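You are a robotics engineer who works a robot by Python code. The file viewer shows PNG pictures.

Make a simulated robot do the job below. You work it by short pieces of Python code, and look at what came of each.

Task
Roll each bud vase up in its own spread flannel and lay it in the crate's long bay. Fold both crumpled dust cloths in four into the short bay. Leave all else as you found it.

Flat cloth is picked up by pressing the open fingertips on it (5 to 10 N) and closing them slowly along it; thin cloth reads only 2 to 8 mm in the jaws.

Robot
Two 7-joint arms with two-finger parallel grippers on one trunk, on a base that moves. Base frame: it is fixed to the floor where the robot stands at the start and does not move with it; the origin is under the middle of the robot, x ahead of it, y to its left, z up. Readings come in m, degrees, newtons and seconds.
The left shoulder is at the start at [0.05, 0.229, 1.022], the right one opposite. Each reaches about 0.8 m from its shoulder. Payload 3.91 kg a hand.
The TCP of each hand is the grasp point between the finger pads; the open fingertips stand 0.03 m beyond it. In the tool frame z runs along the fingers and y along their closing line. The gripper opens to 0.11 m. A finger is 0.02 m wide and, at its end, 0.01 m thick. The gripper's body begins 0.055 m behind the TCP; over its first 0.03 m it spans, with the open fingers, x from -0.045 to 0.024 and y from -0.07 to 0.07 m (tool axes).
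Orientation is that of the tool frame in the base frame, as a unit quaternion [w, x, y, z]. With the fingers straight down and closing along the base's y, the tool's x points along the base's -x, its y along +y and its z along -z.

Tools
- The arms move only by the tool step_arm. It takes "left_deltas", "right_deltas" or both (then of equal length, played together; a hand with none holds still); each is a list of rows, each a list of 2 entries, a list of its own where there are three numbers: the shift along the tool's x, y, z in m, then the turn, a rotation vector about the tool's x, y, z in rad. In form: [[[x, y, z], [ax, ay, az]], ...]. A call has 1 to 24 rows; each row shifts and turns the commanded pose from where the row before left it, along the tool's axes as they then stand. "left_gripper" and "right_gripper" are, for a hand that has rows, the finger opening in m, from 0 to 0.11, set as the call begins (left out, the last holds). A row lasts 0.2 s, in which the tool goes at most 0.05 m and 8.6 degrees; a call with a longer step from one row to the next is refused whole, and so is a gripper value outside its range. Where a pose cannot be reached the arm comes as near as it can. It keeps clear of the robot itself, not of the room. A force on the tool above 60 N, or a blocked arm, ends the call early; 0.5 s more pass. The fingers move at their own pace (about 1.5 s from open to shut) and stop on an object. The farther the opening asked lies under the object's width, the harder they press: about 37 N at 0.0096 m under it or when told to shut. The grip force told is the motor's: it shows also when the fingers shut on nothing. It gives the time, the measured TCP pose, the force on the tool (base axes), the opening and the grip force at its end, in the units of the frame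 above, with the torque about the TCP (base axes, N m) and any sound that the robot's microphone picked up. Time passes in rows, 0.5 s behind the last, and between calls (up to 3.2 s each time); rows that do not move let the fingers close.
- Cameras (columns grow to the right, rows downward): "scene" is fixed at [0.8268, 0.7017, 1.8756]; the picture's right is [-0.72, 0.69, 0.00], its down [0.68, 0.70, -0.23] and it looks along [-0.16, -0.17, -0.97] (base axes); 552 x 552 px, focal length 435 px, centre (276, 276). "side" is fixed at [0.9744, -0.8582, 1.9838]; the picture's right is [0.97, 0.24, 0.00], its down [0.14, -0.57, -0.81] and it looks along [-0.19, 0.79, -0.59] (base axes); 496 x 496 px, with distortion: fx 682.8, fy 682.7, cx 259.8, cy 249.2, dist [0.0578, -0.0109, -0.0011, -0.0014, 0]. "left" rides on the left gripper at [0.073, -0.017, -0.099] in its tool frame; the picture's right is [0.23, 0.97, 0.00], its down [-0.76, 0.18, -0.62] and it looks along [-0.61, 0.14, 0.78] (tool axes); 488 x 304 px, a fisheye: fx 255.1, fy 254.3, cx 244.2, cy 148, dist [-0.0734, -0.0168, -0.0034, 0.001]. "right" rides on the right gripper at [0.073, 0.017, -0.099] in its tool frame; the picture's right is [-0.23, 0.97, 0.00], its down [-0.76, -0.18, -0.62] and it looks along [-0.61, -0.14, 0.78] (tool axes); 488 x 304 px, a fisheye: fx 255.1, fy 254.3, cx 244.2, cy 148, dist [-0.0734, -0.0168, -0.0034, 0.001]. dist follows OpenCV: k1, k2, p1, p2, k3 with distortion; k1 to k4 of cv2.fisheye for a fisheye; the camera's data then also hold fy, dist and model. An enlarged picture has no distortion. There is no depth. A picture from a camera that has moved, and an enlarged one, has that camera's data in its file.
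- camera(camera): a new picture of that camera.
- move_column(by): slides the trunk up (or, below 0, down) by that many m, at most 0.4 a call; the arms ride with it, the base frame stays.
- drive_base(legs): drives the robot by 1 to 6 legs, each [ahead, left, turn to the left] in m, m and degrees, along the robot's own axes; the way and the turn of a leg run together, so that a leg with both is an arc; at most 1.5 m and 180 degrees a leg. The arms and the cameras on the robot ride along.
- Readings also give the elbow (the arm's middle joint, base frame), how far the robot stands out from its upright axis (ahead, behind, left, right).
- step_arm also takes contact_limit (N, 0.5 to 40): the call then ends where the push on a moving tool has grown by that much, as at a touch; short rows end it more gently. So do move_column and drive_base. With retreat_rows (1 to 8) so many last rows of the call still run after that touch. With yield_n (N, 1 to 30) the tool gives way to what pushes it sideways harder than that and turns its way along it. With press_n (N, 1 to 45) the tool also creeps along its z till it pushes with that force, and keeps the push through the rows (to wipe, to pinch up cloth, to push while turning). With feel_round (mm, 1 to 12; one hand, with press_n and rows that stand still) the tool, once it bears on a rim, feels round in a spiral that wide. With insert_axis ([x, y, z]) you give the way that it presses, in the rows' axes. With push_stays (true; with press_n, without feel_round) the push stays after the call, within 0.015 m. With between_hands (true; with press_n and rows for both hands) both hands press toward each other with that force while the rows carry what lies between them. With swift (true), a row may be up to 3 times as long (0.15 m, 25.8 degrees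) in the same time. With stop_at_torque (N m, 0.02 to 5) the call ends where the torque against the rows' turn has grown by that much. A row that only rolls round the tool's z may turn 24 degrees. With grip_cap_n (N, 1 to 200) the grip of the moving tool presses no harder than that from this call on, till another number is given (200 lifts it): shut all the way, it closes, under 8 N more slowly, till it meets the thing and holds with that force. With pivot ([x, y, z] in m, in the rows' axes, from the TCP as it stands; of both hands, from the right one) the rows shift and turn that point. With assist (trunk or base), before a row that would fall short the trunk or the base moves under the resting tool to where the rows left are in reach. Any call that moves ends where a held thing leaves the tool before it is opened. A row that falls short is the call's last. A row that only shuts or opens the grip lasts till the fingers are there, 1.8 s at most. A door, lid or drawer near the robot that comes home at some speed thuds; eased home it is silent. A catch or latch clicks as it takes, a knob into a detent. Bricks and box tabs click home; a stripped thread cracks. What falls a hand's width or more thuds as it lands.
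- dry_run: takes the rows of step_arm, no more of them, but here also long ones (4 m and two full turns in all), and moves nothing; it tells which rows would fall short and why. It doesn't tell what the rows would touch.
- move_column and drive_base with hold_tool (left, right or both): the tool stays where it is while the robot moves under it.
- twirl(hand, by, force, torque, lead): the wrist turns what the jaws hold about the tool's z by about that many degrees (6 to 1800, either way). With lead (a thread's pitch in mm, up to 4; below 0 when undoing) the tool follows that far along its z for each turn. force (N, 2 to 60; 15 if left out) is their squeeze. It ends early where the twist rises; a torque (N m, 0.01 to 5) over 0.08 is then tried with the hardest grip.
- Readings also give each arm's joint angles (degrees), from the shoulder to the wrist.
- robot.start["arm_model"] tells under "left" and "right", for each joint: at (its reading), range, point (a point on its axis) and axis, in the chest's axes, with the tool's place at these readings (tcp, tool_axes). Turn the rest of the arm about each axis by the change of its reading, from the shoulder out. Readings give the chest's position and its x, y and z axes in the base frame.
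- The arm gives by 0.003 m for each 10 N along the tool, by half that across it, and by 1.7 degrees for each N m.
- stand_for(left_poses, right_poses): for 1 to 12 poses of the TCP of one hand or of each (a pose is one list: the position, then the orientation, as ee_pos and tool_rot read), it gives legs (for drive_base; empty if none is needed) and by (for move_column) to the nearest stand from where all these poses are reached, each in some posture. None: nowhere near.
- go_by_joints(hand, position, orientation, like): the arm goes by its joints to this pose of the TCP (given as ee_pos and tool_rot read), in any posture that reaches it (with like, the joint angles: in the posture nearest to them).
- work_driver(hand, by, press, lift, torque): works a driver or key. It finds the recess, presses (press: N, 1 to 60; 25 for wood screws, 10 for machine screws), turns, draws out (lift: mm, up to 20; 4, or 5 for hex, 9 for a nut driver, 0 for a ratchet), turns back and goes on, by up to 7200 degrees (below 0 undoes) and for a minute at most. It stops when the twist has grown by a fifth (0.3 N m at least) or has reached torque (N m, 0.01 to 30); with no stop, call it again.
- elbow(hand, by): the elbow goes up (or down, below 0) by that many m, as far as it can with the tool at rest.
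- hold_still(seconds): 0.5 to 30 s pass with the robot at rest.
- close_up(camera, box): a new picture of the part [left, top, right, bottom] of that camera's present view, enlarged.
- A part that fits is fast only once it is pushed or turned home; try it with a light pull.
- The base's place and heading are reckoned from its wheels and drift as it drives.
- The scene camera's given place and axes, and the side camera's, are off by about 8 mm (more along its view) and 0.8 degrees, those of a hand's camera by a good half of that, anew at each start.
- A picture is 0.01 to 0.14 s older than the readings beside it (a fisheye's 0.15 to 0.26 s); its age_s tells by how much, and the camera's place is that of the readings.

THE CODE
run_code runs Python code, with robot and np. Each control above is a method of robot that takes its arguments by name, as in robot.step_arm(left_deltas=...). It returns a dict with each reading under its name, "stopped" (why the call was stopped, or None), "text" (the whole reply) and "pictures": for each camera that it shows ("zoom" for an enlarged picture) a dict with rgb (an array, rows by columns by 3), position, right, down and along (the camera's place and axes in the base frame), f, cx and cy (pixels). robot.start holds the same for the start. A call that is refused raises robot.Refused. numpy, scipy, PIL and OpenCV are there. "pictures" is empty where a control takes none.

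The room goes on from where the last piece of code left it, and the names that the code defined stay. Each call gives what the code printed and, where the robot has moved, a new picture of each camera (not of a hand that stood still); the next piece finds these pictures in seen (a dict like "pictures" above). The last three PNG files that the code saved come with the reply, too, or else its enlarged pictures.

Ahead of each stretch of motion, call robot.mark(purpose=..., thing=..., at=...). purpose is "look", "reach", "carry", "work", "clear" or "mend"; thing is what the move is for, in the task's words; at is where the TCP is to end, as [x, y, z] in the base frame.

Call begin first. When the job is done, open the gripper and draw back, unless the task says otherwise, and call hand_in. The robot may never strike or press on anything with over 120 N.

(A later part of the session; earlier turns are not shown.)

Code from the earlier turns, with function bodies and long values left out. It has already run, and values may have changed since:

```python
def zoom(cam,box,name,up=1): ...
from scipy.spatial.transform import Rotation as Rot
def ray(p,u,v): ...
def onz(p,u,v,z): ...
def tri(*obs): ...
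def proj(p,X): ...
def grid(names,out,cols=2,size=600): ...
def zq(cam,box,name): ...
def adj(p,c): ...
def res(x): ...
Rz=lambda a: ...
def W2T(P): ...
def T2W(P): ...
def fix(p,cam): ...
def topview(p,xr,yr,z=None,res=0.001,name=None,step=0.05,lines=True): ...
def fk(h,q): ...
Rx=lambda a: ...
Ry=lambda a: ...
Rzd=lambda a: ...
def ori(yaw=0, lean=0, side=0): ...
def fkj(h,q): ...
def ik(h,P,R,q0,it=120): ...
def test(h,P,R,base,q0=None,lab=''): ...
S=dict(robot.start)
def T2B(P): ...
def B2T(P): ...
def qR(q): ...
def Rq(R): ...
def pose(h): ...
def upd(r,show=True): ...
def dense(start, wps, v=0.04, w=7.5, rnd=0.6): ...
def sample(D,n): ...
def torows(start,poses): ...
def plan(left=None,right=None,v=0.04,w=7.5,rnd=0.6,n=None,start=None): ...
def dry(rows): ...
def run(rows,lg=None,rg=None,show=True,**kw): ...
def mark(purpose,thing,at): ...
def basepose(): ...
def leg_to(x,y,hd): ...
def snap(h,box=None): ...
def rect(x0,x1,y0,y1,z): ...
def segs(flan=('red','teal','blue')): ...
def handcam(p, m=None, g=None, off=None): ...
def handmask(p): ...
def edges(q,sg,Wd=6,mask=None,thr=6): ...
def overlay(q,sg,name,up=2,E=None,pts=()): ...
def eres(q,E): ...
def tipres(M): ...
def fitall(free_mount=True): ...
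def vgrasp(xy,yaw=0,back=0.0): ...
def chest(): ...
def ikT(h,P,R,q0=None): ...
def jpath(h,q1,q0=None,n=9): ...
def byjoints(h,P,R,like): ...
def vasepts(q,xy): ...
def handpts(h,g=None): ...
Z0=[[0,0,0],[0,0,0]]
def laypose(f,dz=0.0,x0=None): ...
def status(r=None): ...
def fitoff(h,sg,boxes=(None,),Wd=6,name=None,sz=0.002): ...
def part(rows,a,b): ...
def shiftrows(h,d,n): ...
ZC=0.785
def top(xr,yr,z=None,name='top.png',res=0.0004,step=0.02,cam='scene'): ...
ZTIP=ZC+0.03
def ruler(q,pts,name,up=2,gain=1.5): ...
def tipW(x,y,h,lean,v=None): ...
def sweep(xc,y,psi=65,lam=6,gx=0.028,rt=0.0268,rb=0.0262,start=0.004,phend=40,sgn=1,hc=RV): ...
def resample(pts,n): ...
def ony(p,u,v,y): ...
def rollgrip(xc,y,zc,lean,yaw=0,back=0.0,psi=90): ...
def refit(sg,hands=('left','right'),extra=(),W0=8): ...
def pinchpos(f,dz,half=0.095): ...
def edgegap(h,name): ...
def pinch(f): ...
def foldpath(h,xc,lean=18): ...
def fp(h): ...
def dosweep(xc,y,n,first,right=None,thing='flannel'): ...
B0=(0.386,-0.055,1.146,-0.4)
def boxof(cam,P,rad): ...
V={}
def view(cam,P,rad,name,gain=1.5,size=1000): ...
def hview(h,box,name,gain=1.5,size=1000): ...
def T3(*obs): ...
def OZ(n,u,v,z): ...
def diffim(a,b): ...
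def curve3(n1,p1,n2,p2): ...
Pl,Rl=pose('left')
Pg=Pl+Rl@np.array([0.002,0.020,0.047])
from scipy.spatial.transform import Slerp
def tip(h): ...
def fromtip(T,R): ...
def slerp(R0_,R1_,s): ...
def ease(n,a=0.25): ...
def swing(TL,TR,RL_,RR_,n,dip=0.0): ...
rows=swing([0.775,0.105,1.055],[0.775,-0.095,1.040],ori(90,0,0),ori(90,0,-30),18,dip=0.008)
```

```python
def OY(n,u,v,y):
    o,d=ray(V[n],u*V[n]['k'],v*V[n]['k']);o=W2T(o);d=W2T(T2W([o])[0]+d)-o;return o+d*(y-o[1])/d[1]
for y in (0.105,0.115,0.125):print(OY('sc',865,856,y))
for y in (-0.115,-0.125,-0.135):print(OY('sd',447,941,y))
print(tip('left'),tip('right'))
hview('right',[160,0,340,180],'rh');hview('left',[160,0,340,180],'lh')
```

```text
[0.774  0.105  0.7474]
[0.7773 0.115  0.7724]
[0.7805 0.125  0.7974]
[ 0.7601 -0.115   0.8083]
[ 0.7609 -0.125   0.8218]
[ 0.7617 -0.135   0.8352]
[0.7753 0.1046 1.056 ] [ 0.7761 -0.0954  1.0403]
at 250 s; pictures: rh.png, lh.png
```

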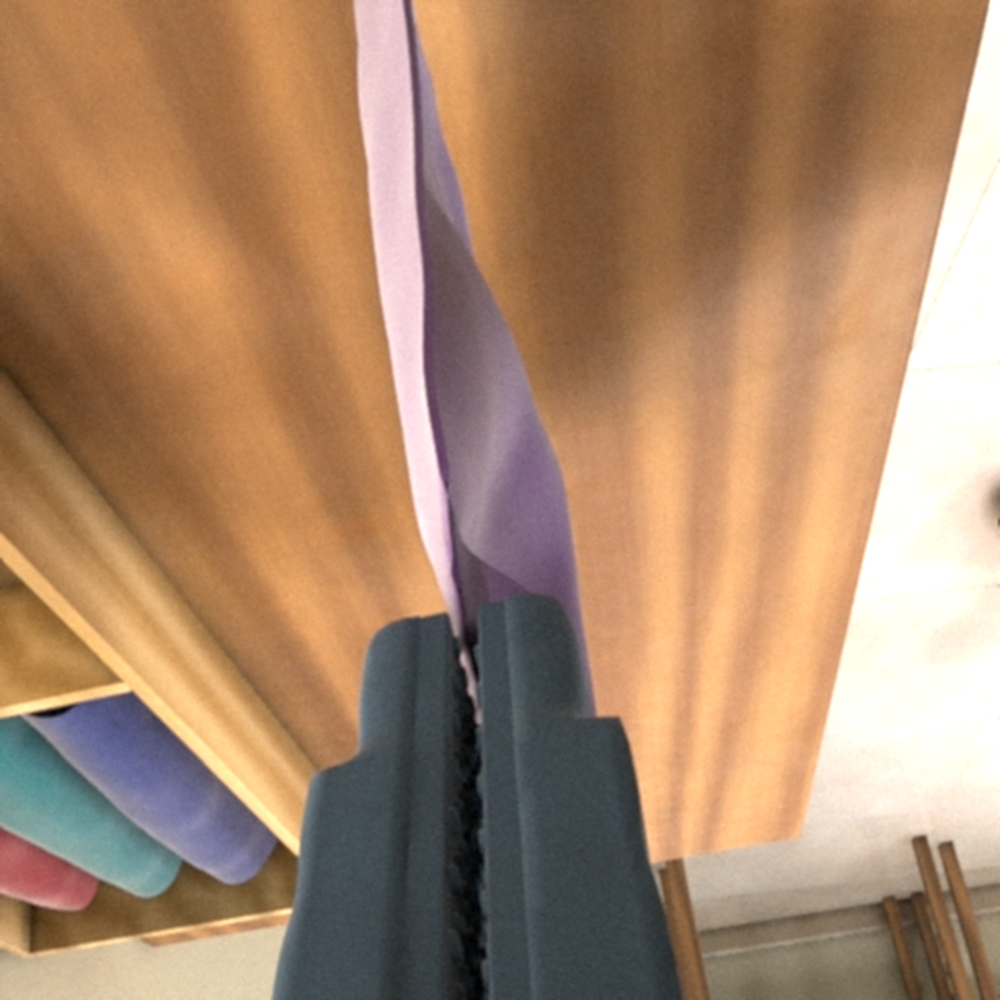

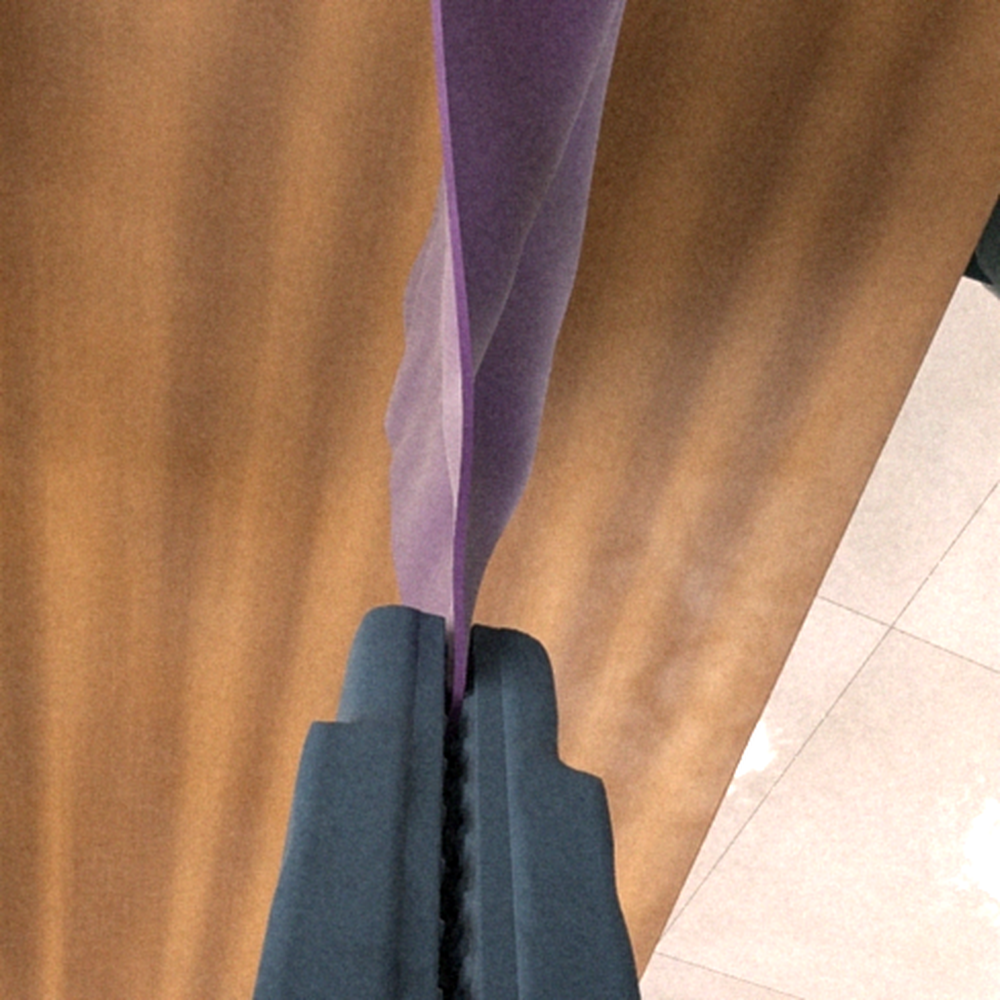

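```python
top((0.86,1.10),(-0.26,0.02),ZC,'a.png',res=0.0004,step=0.02)
RL0,RR0=ori(90,0,0),ori(90,0,-30)
def pair(path,yl,yr,dz=-0.015):
    # path: (x,z of left tip,RL,RR)
    return dict(left=[fromtip([x,yl,z],a) for x,z,a,b in path],right=[fromtip([x,yr,z+dz],b) for x,z,a,b in path])
path=[(0.783,1.030,RL0,RR0),(0.815,1.008,RL0,RR0),(0.922,0.905,RL0,RR0)]
rows=plan(**pair(path,0.112,-0.095),v=0.014)
dry(rows)
```

```text
rows 18
every row is in reach
at 250 s; pictures: scene, side, a.png
```

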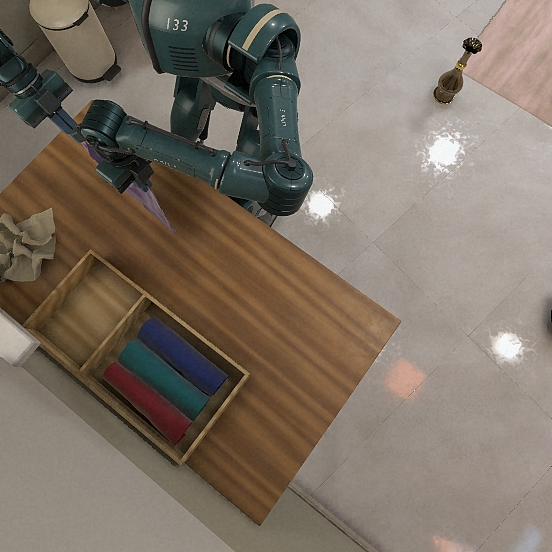

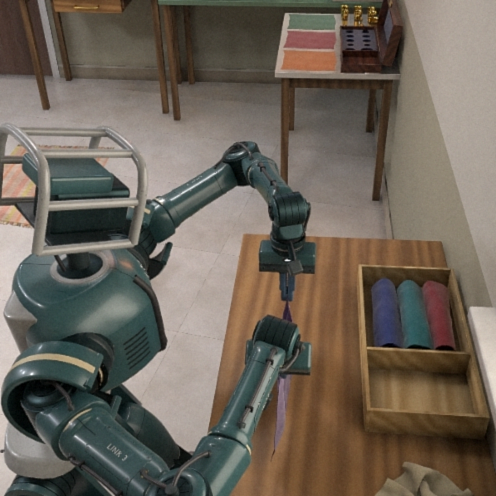

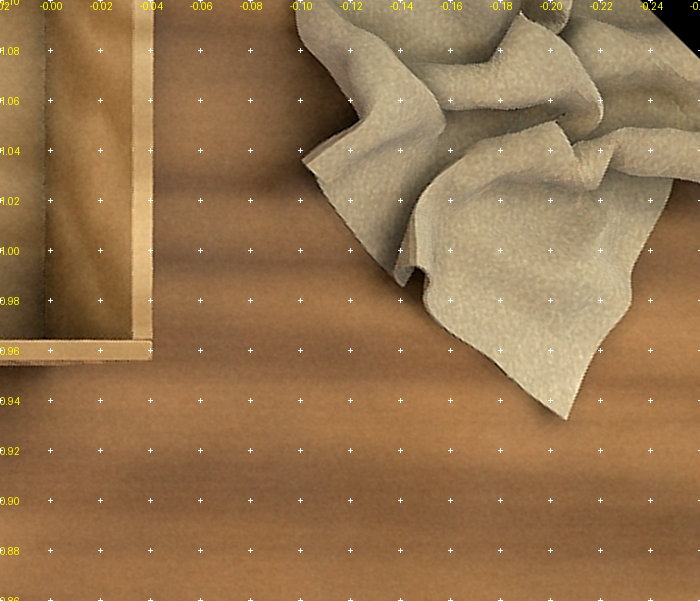

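```python
mark('work','purple dust cloth',fromtip([0.922,0.112,0.905],RL0)[0])
run(rows)
top((0.72,0.98),(-0.17,0.18),ZC,'a.png',res=0.00035,step=0.02)
view('side',[0.86,0.0,0.82],0.17,'sd')
pl_=hview('left',[130,0,434,304],'lh')
```

```text
t=253.6 stopped=None
  l [0.9211 0.1125 0.9343] z [ 0.  0. -1.] x [ 0. -1. -0.] gap 0.0019 grip 23 F [ 0.1  0.2 -0.2] q [ 90  34 -94  82  90 -86 139] elb [0.71 0.33 1.14]
  r [ 0.9213 -0.1082  0.9155] z [-0.    0.5  -0.87] x [ 0.   -0.87 -0.5 ] gap 0.0022 grip 23 F [ 0.9  0.7 -0.2] q [ 83  29 -91  80 106 -62 -45] elb [ 0.71 -0.42  1.11]
at 254 s; pictures: scene, right, left, side, a.png, sd.png, lh.png
```

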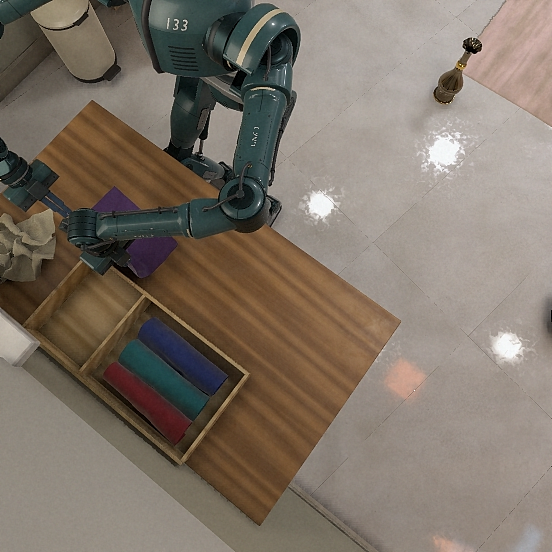

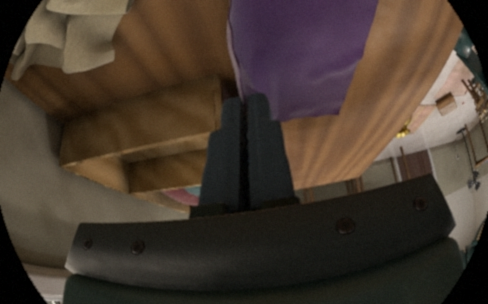

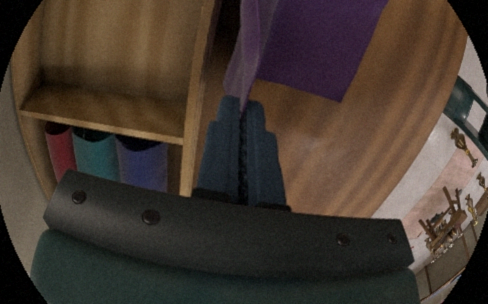

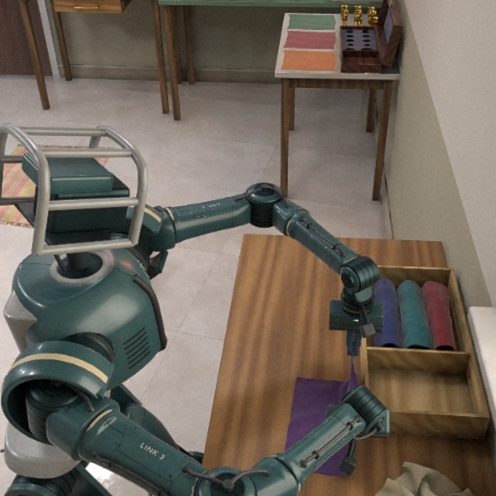

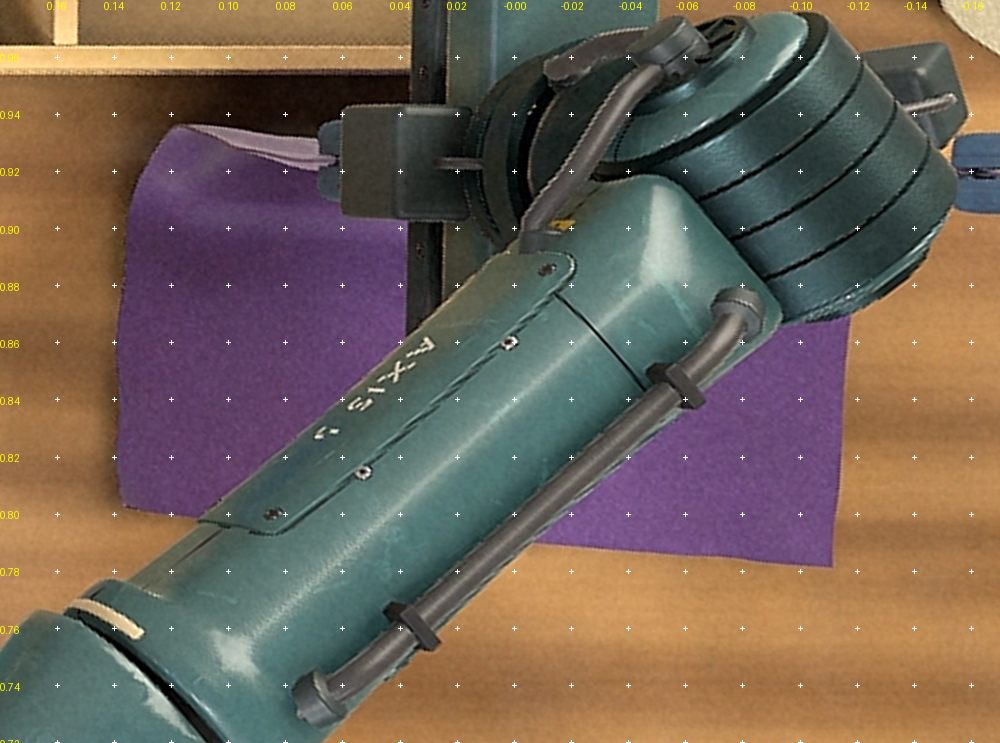

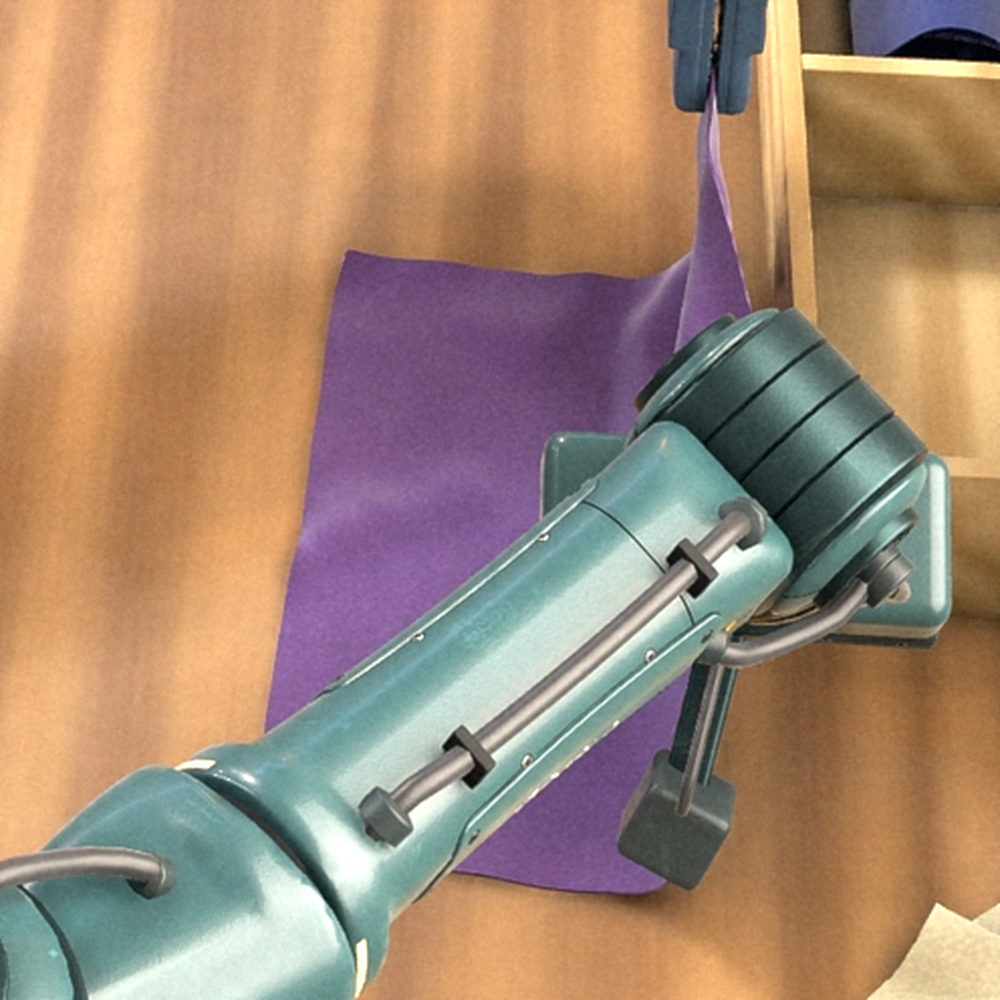

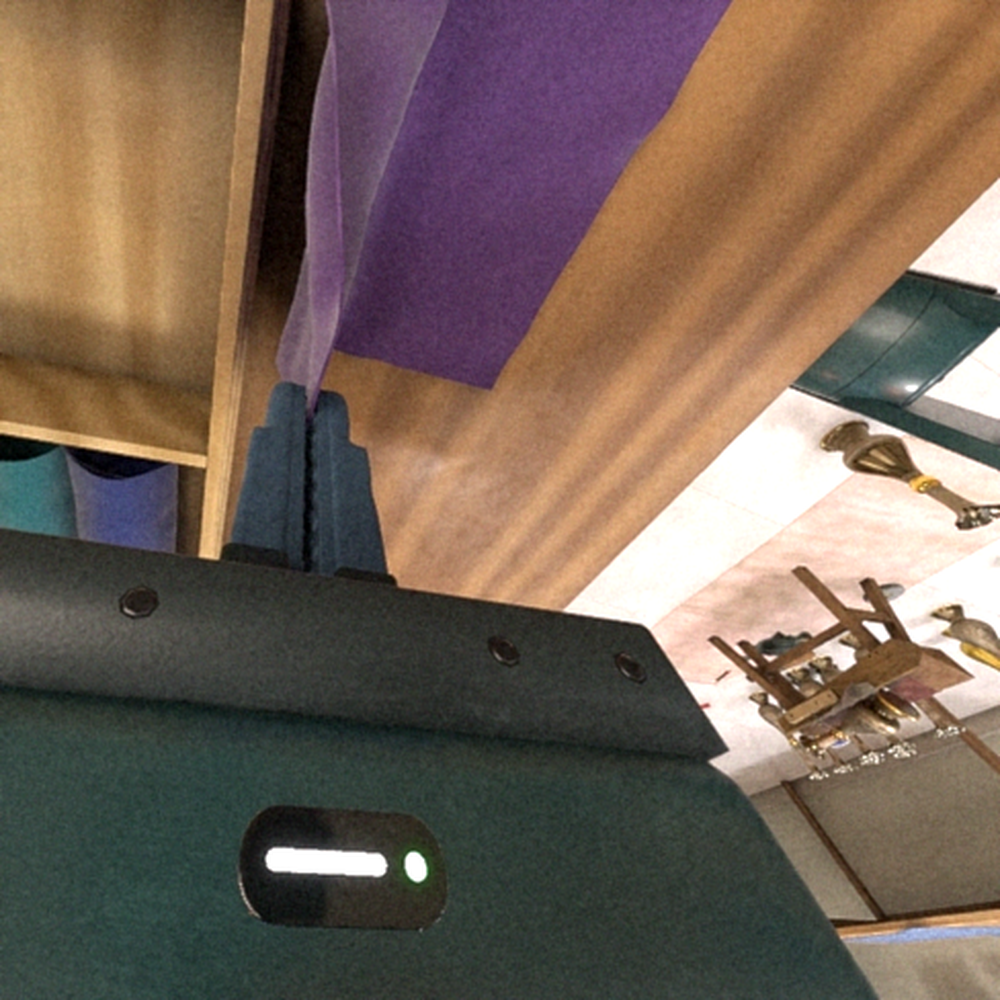

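```python
Cl=np.array([0.802,0.137]);Br=np.array([0.782,-0.111])
u=(Cl-Br)/np.linalg.norm(Cl-Br);w=np.array([u[1],-u[0]]);th=np.degrees(np.arctan2(w[1],w[0]))
TLe=Cl+0.014*w-0.012*u;TRe=Br+0.031*w+0.031*u;print(TLe,TRe,th,np.linalg.norm(TLe-TRe))
RLe=Rzd(th)@ori(90,25);RRe=ori(135+th)
l0,r0=tip('left'),tip('right')
def wp(T0,Te,ze,R0_,Re,f,g,s): return fromtip(np.r_[T0[:2]+(Te-T0[:2])*f,T0[2]+(ze-T0[2])*g],slerp(R0_,Re,s))
prof=[(0.34,0.18,0.3),(0.81,0.64,0.8),(1,1,1)]
L=[wp(l0,TLe,0.796,pose('left')[1],RLe,*p) for p in prof];R_=[wp(r0,TRe,0.791,pose('right')[1],RRe,*p) for p in prof]
rows=plan(left=L,right=R_,v=0.012,n=15)
dry(rows)
```

```text
[0.815  0.1239] [ 0.8154 -0.0826] -4.610649318660614 0.206506071486638
rows 15
every row is in reach
at 254 s; pictures: scene, side
```

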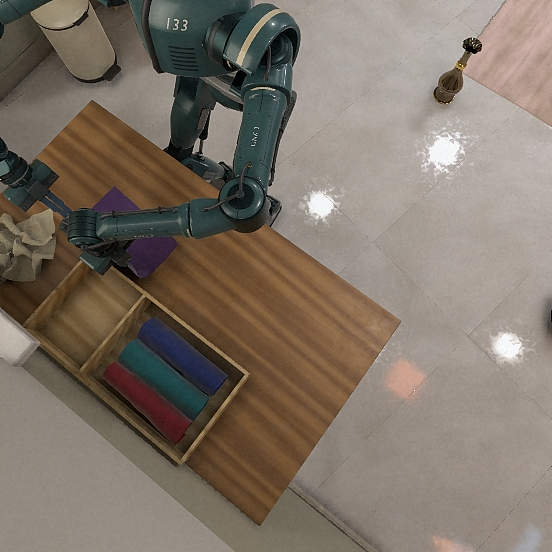

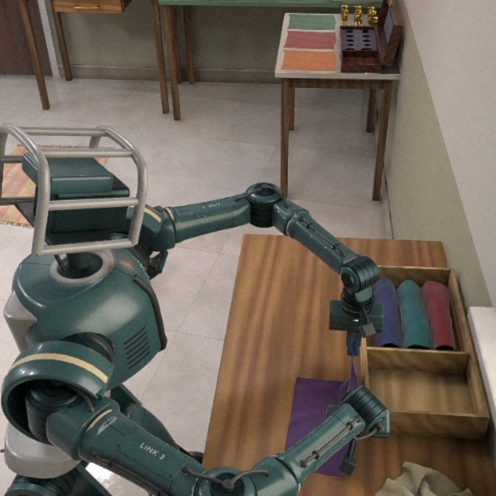

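```python
mark('work','purple dust cloth',L[-1][0])
run(rows)
top((0.72,0.98),(-0.17,0.18),ZC,'a.png',res=0.00035,step=0.02)
hview('left',[160,10,360,210],'lh');hview('right',[160,10,360,210],'rh')
```

```text
t=257.1 stopped=None
  l [0.8026 0.1244 0.8243] z [ 0.42 -0.03 -0.91] x [-0.08 -1.    0.  ] gap 0.0019 grip 23 F [-0.4  0.2  0.1] q [  72   53 -101  124   41  -69  168] elb [0.63 0.41 1.08]
  r [ 0.8156 -0.083   0.8213] z [-0.01  0.01 -1.  ] x [ 0.64 -0.76 -0.01] gap 0.0022 grip 22 F [2.3 0.9 0.2] q [  86   16 -109   93   85  -70  -52] elb [ 0.74 -0.35  1.12]
at 257 s; pictures: scene, right, left, side, a.png, lh.png, rh.png
```

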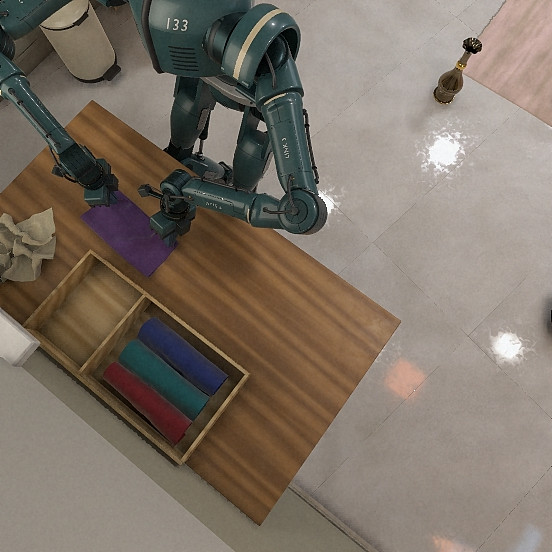

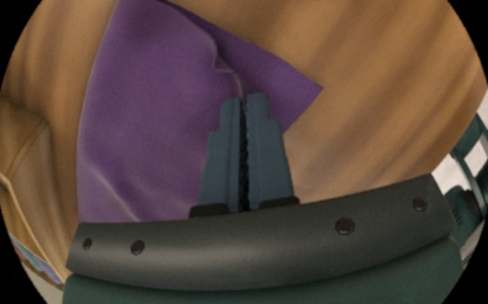

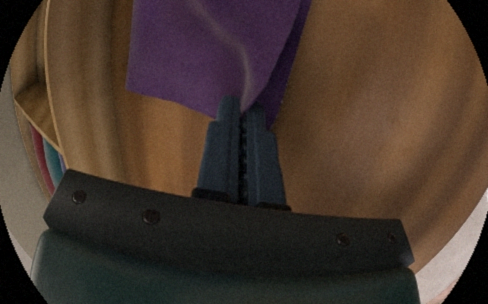

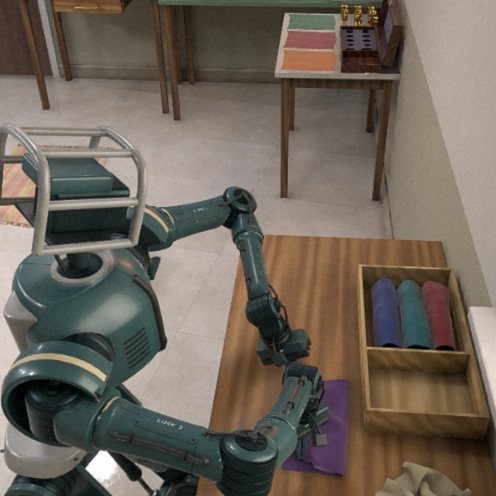

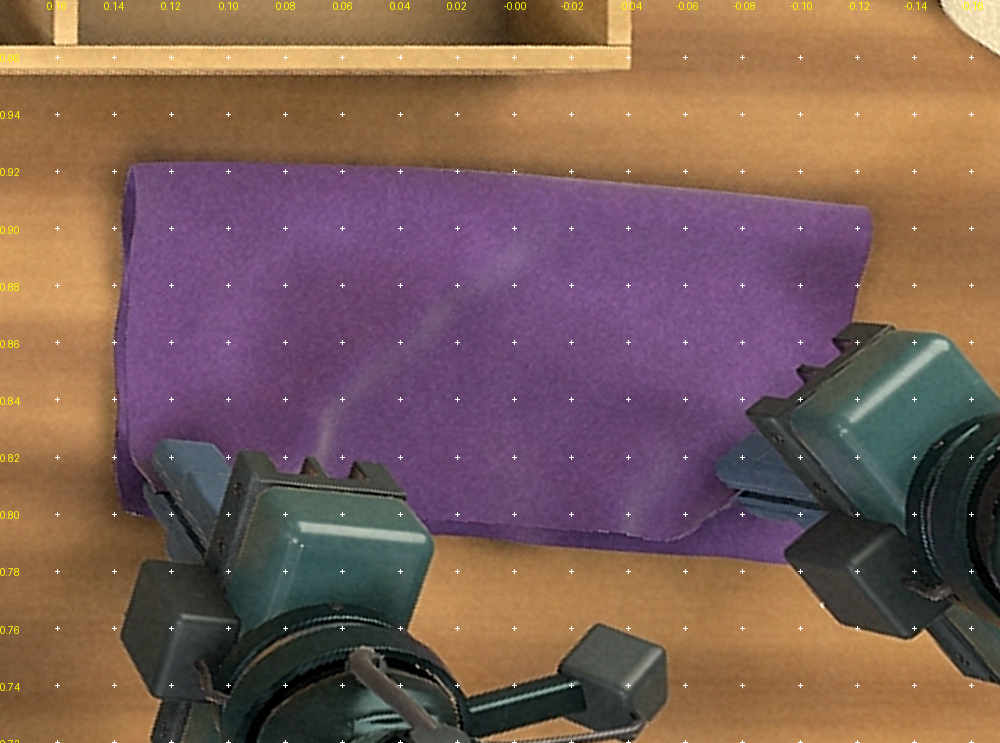

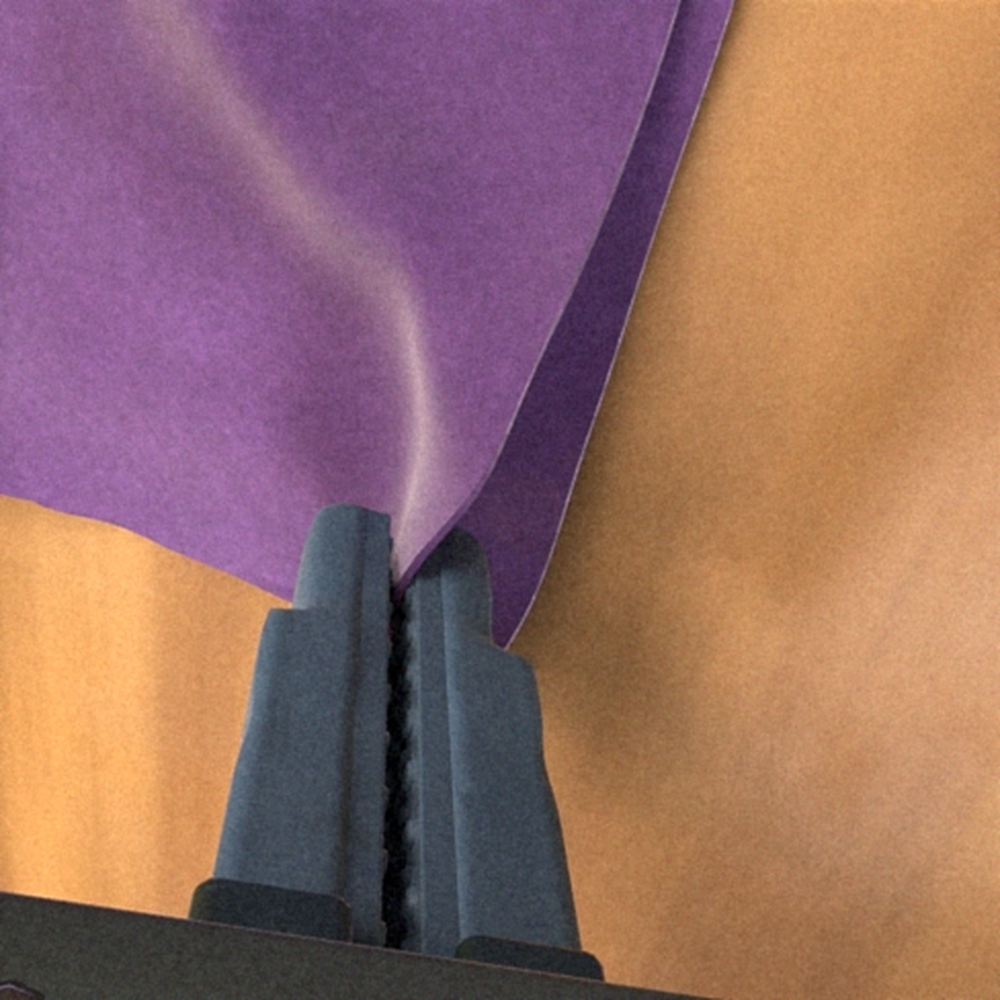

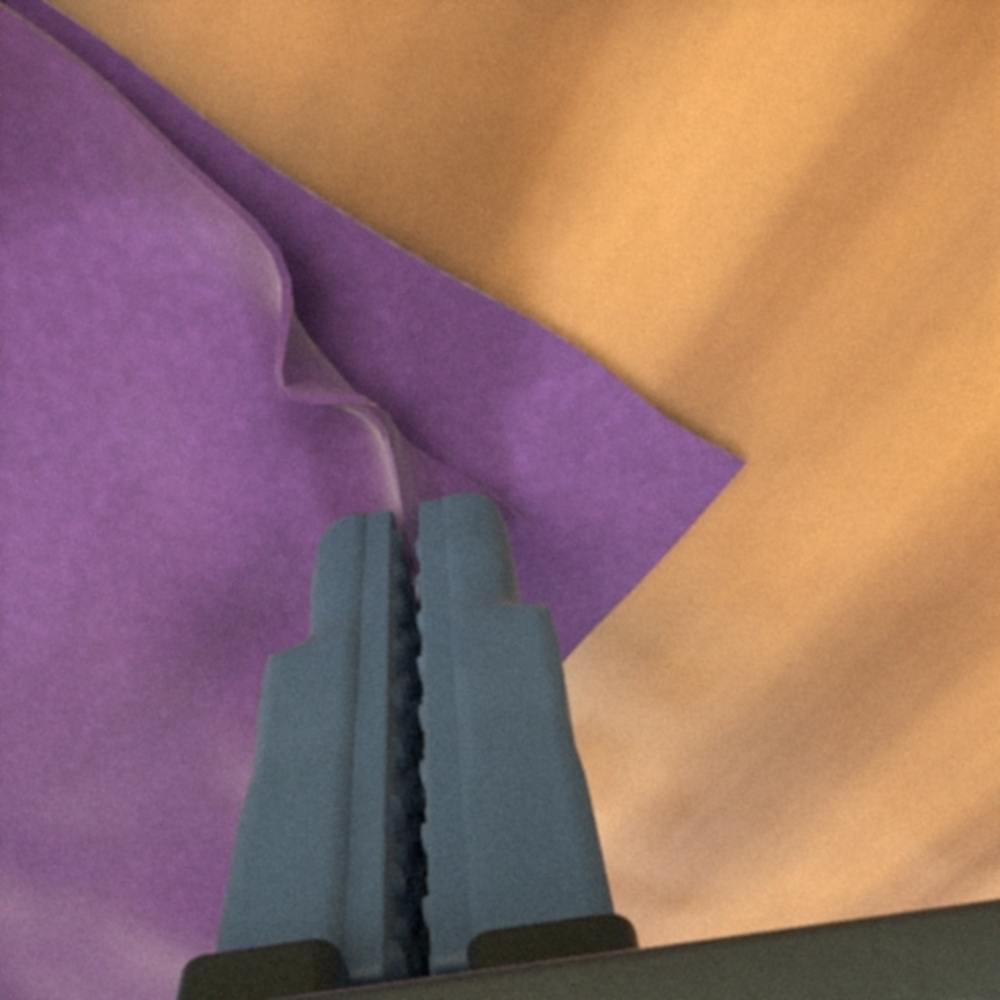

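```python
dg=(u+w)/np.sqrt(2)
mark('clear','purple dust cloth',pose('left')[0]+[0,0,0.05])
rows={'left':shiftrows('left',np.r_[-0.004*w,0.003],3)+[Z0],'right':shiftrows('right',np.r_[-0.016*dg,0.0],3)+[Z0]}
run(rows,lg=0.03,rg=0.034)
top((0.72,0.98),(-0.17,0.18),ZC,'a.png',res=0.00035,step=0.02)
hview('left',[160,10,360,210],'lh');hview('right',[160,10,360,210],'rh')
```

```text
t=258.2 stopped=None
  l [0.7989 0.1249 0.8271] z [ 0.42 -0.03 -0.91] x [-0.08 -1.    0.  ] gap 0.0298 grip 0 F [-0.6  0.2  0. ] q [ 69  54 -97 125  41 -70 167] elb [0.63 0.41 1.07]
  r [ 0.8037 -0.0932  0.8211] z [ 0.  0. -1.] x [ 0.64 -0.76  0.  ] gap 0.0342 grip 0 F [2.3 1.1 0.1] q [  86   18 -110   97   83  -70  -49] elb [ 0.74 -0.36  1.12]
at 258 s; pictures: scene, right, left, side, a.png, lh.png, rh.png
```

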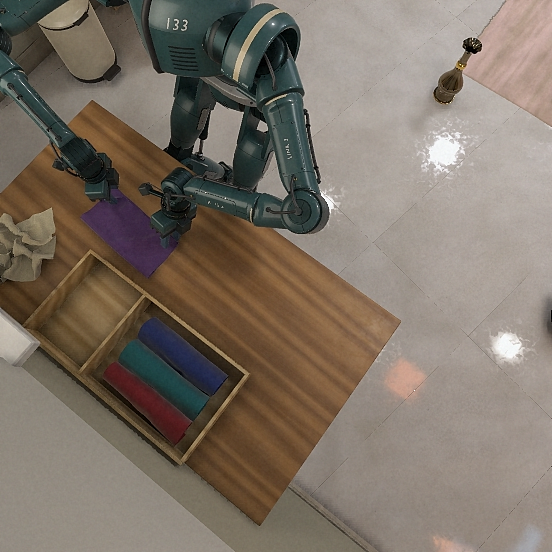

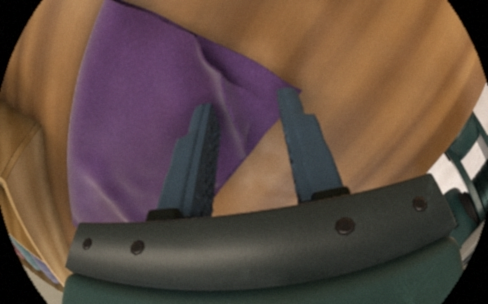

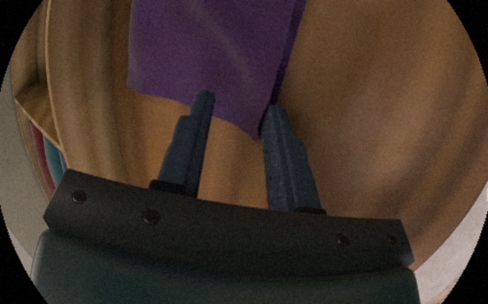

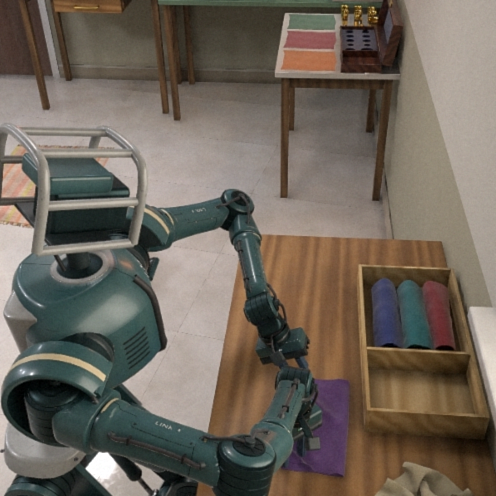

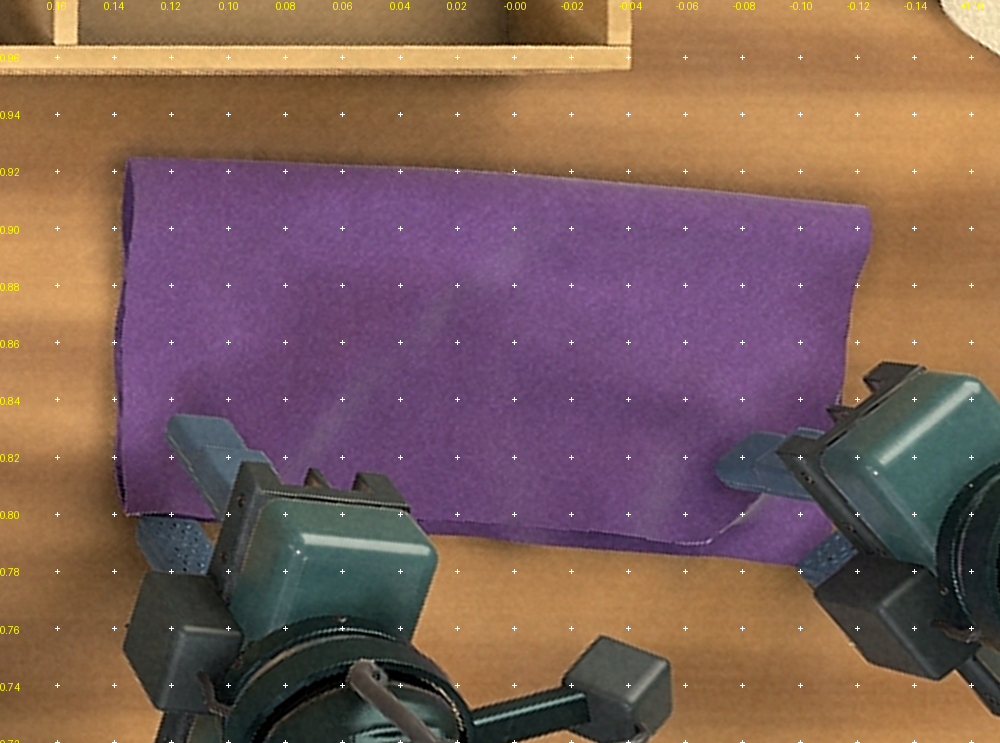

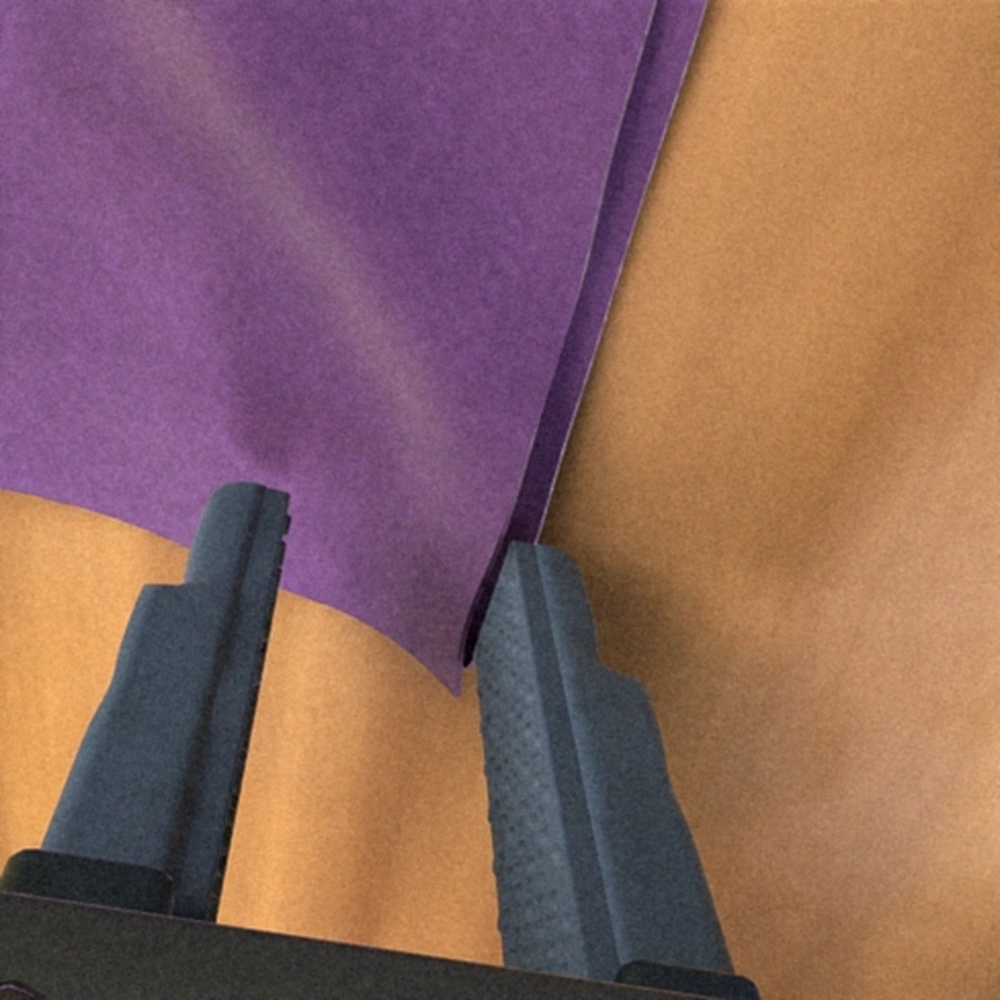

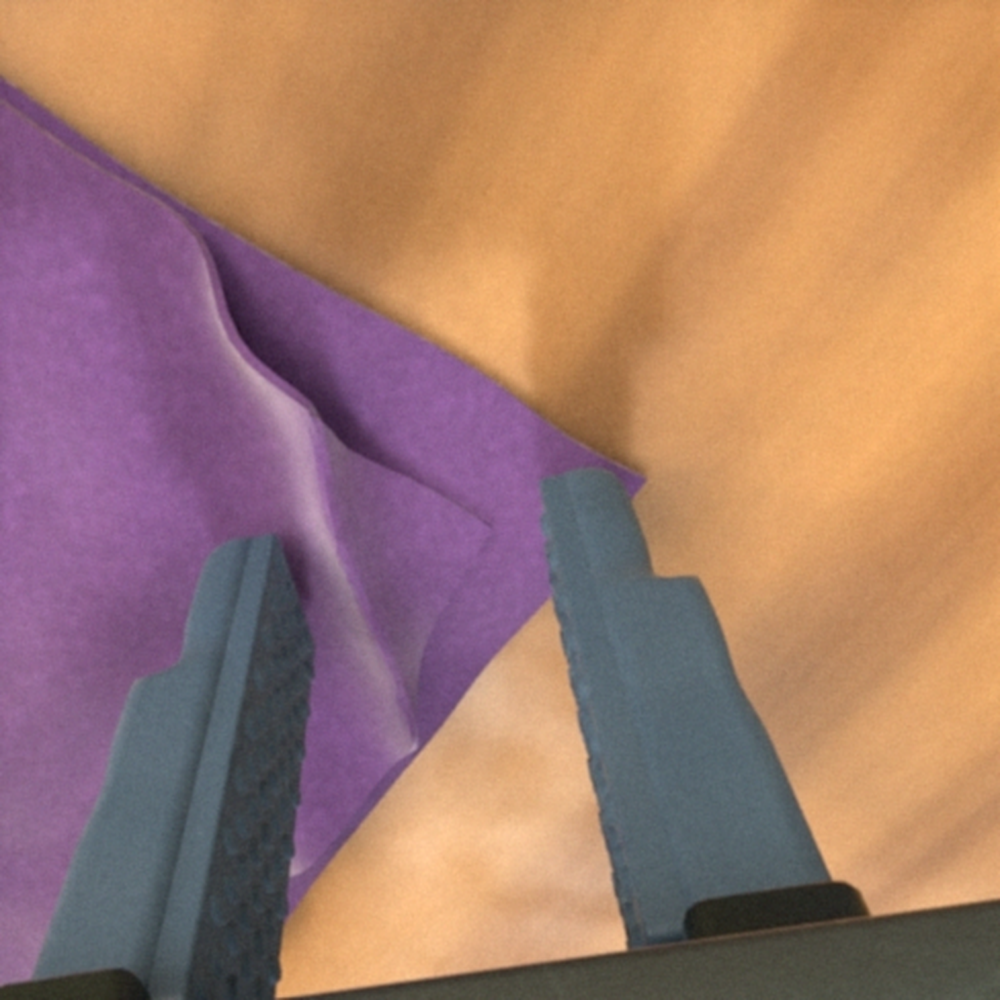

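```python
cen=np.array([0.857,0.011]);RC=ori(-3.5)
Pl,Rl=pose('left');Pr,Rr=pose('right')
mark('reach','middle of the half-folded purple dust cloth',np.r_[cen,ZTIP+0.001])
rows=plan(left=[(Pl+[-0.012,0,0.03],Rl),(np.array([0.835,0.05,0.865]),slerp(Rl,RC,0.7)),(np.r_[cen,ZTIP+0.012],RC,0.02)],
          right=[(Pr+[0,-0.005,0.04],Rr),(np.array([0.86,-0.21,0.91]),ori(110)),(np.array([0.90,-0.235,0.92]),ori(102))],v=0.035,w=8)
dry(rows)
run(rows,lg=0.042,rg=0.032)
top((0.72,0.98),(-0.17,0.18),ZC,'a.png',res=0.00035,step=0.02)
p=hview('left',[92,0,396,304],'lh');hview('right',[92,0,396,304],'rh')
```

```text
rows 15
every row is in reach
t=261.6 stopped=None
  l [0.8564 0.0115 0.827 ] z [ 0.  0. -1.] x [-1.    0.06 -0.  ] gap 0.0419 grip 0 F [-2.1 -1.2  1.2] q [  80   23 -100   88   81  -76   64] elb [0.73 0.28 1.09]
  r [ 0.8996 -0.2355  0.9194] z [-0.  0. -1.] x [ 0.21 -0.98 -0.  ] gap 0.0310 grip 0 F [1.7 0.6 0. ] q [  94   36 -103   88   94  -79  -50] elb [ 0.7  -0.45  1.17]
at 262 s; pictures: scene, right, left, side, a.png, lh.png, rh.png
```

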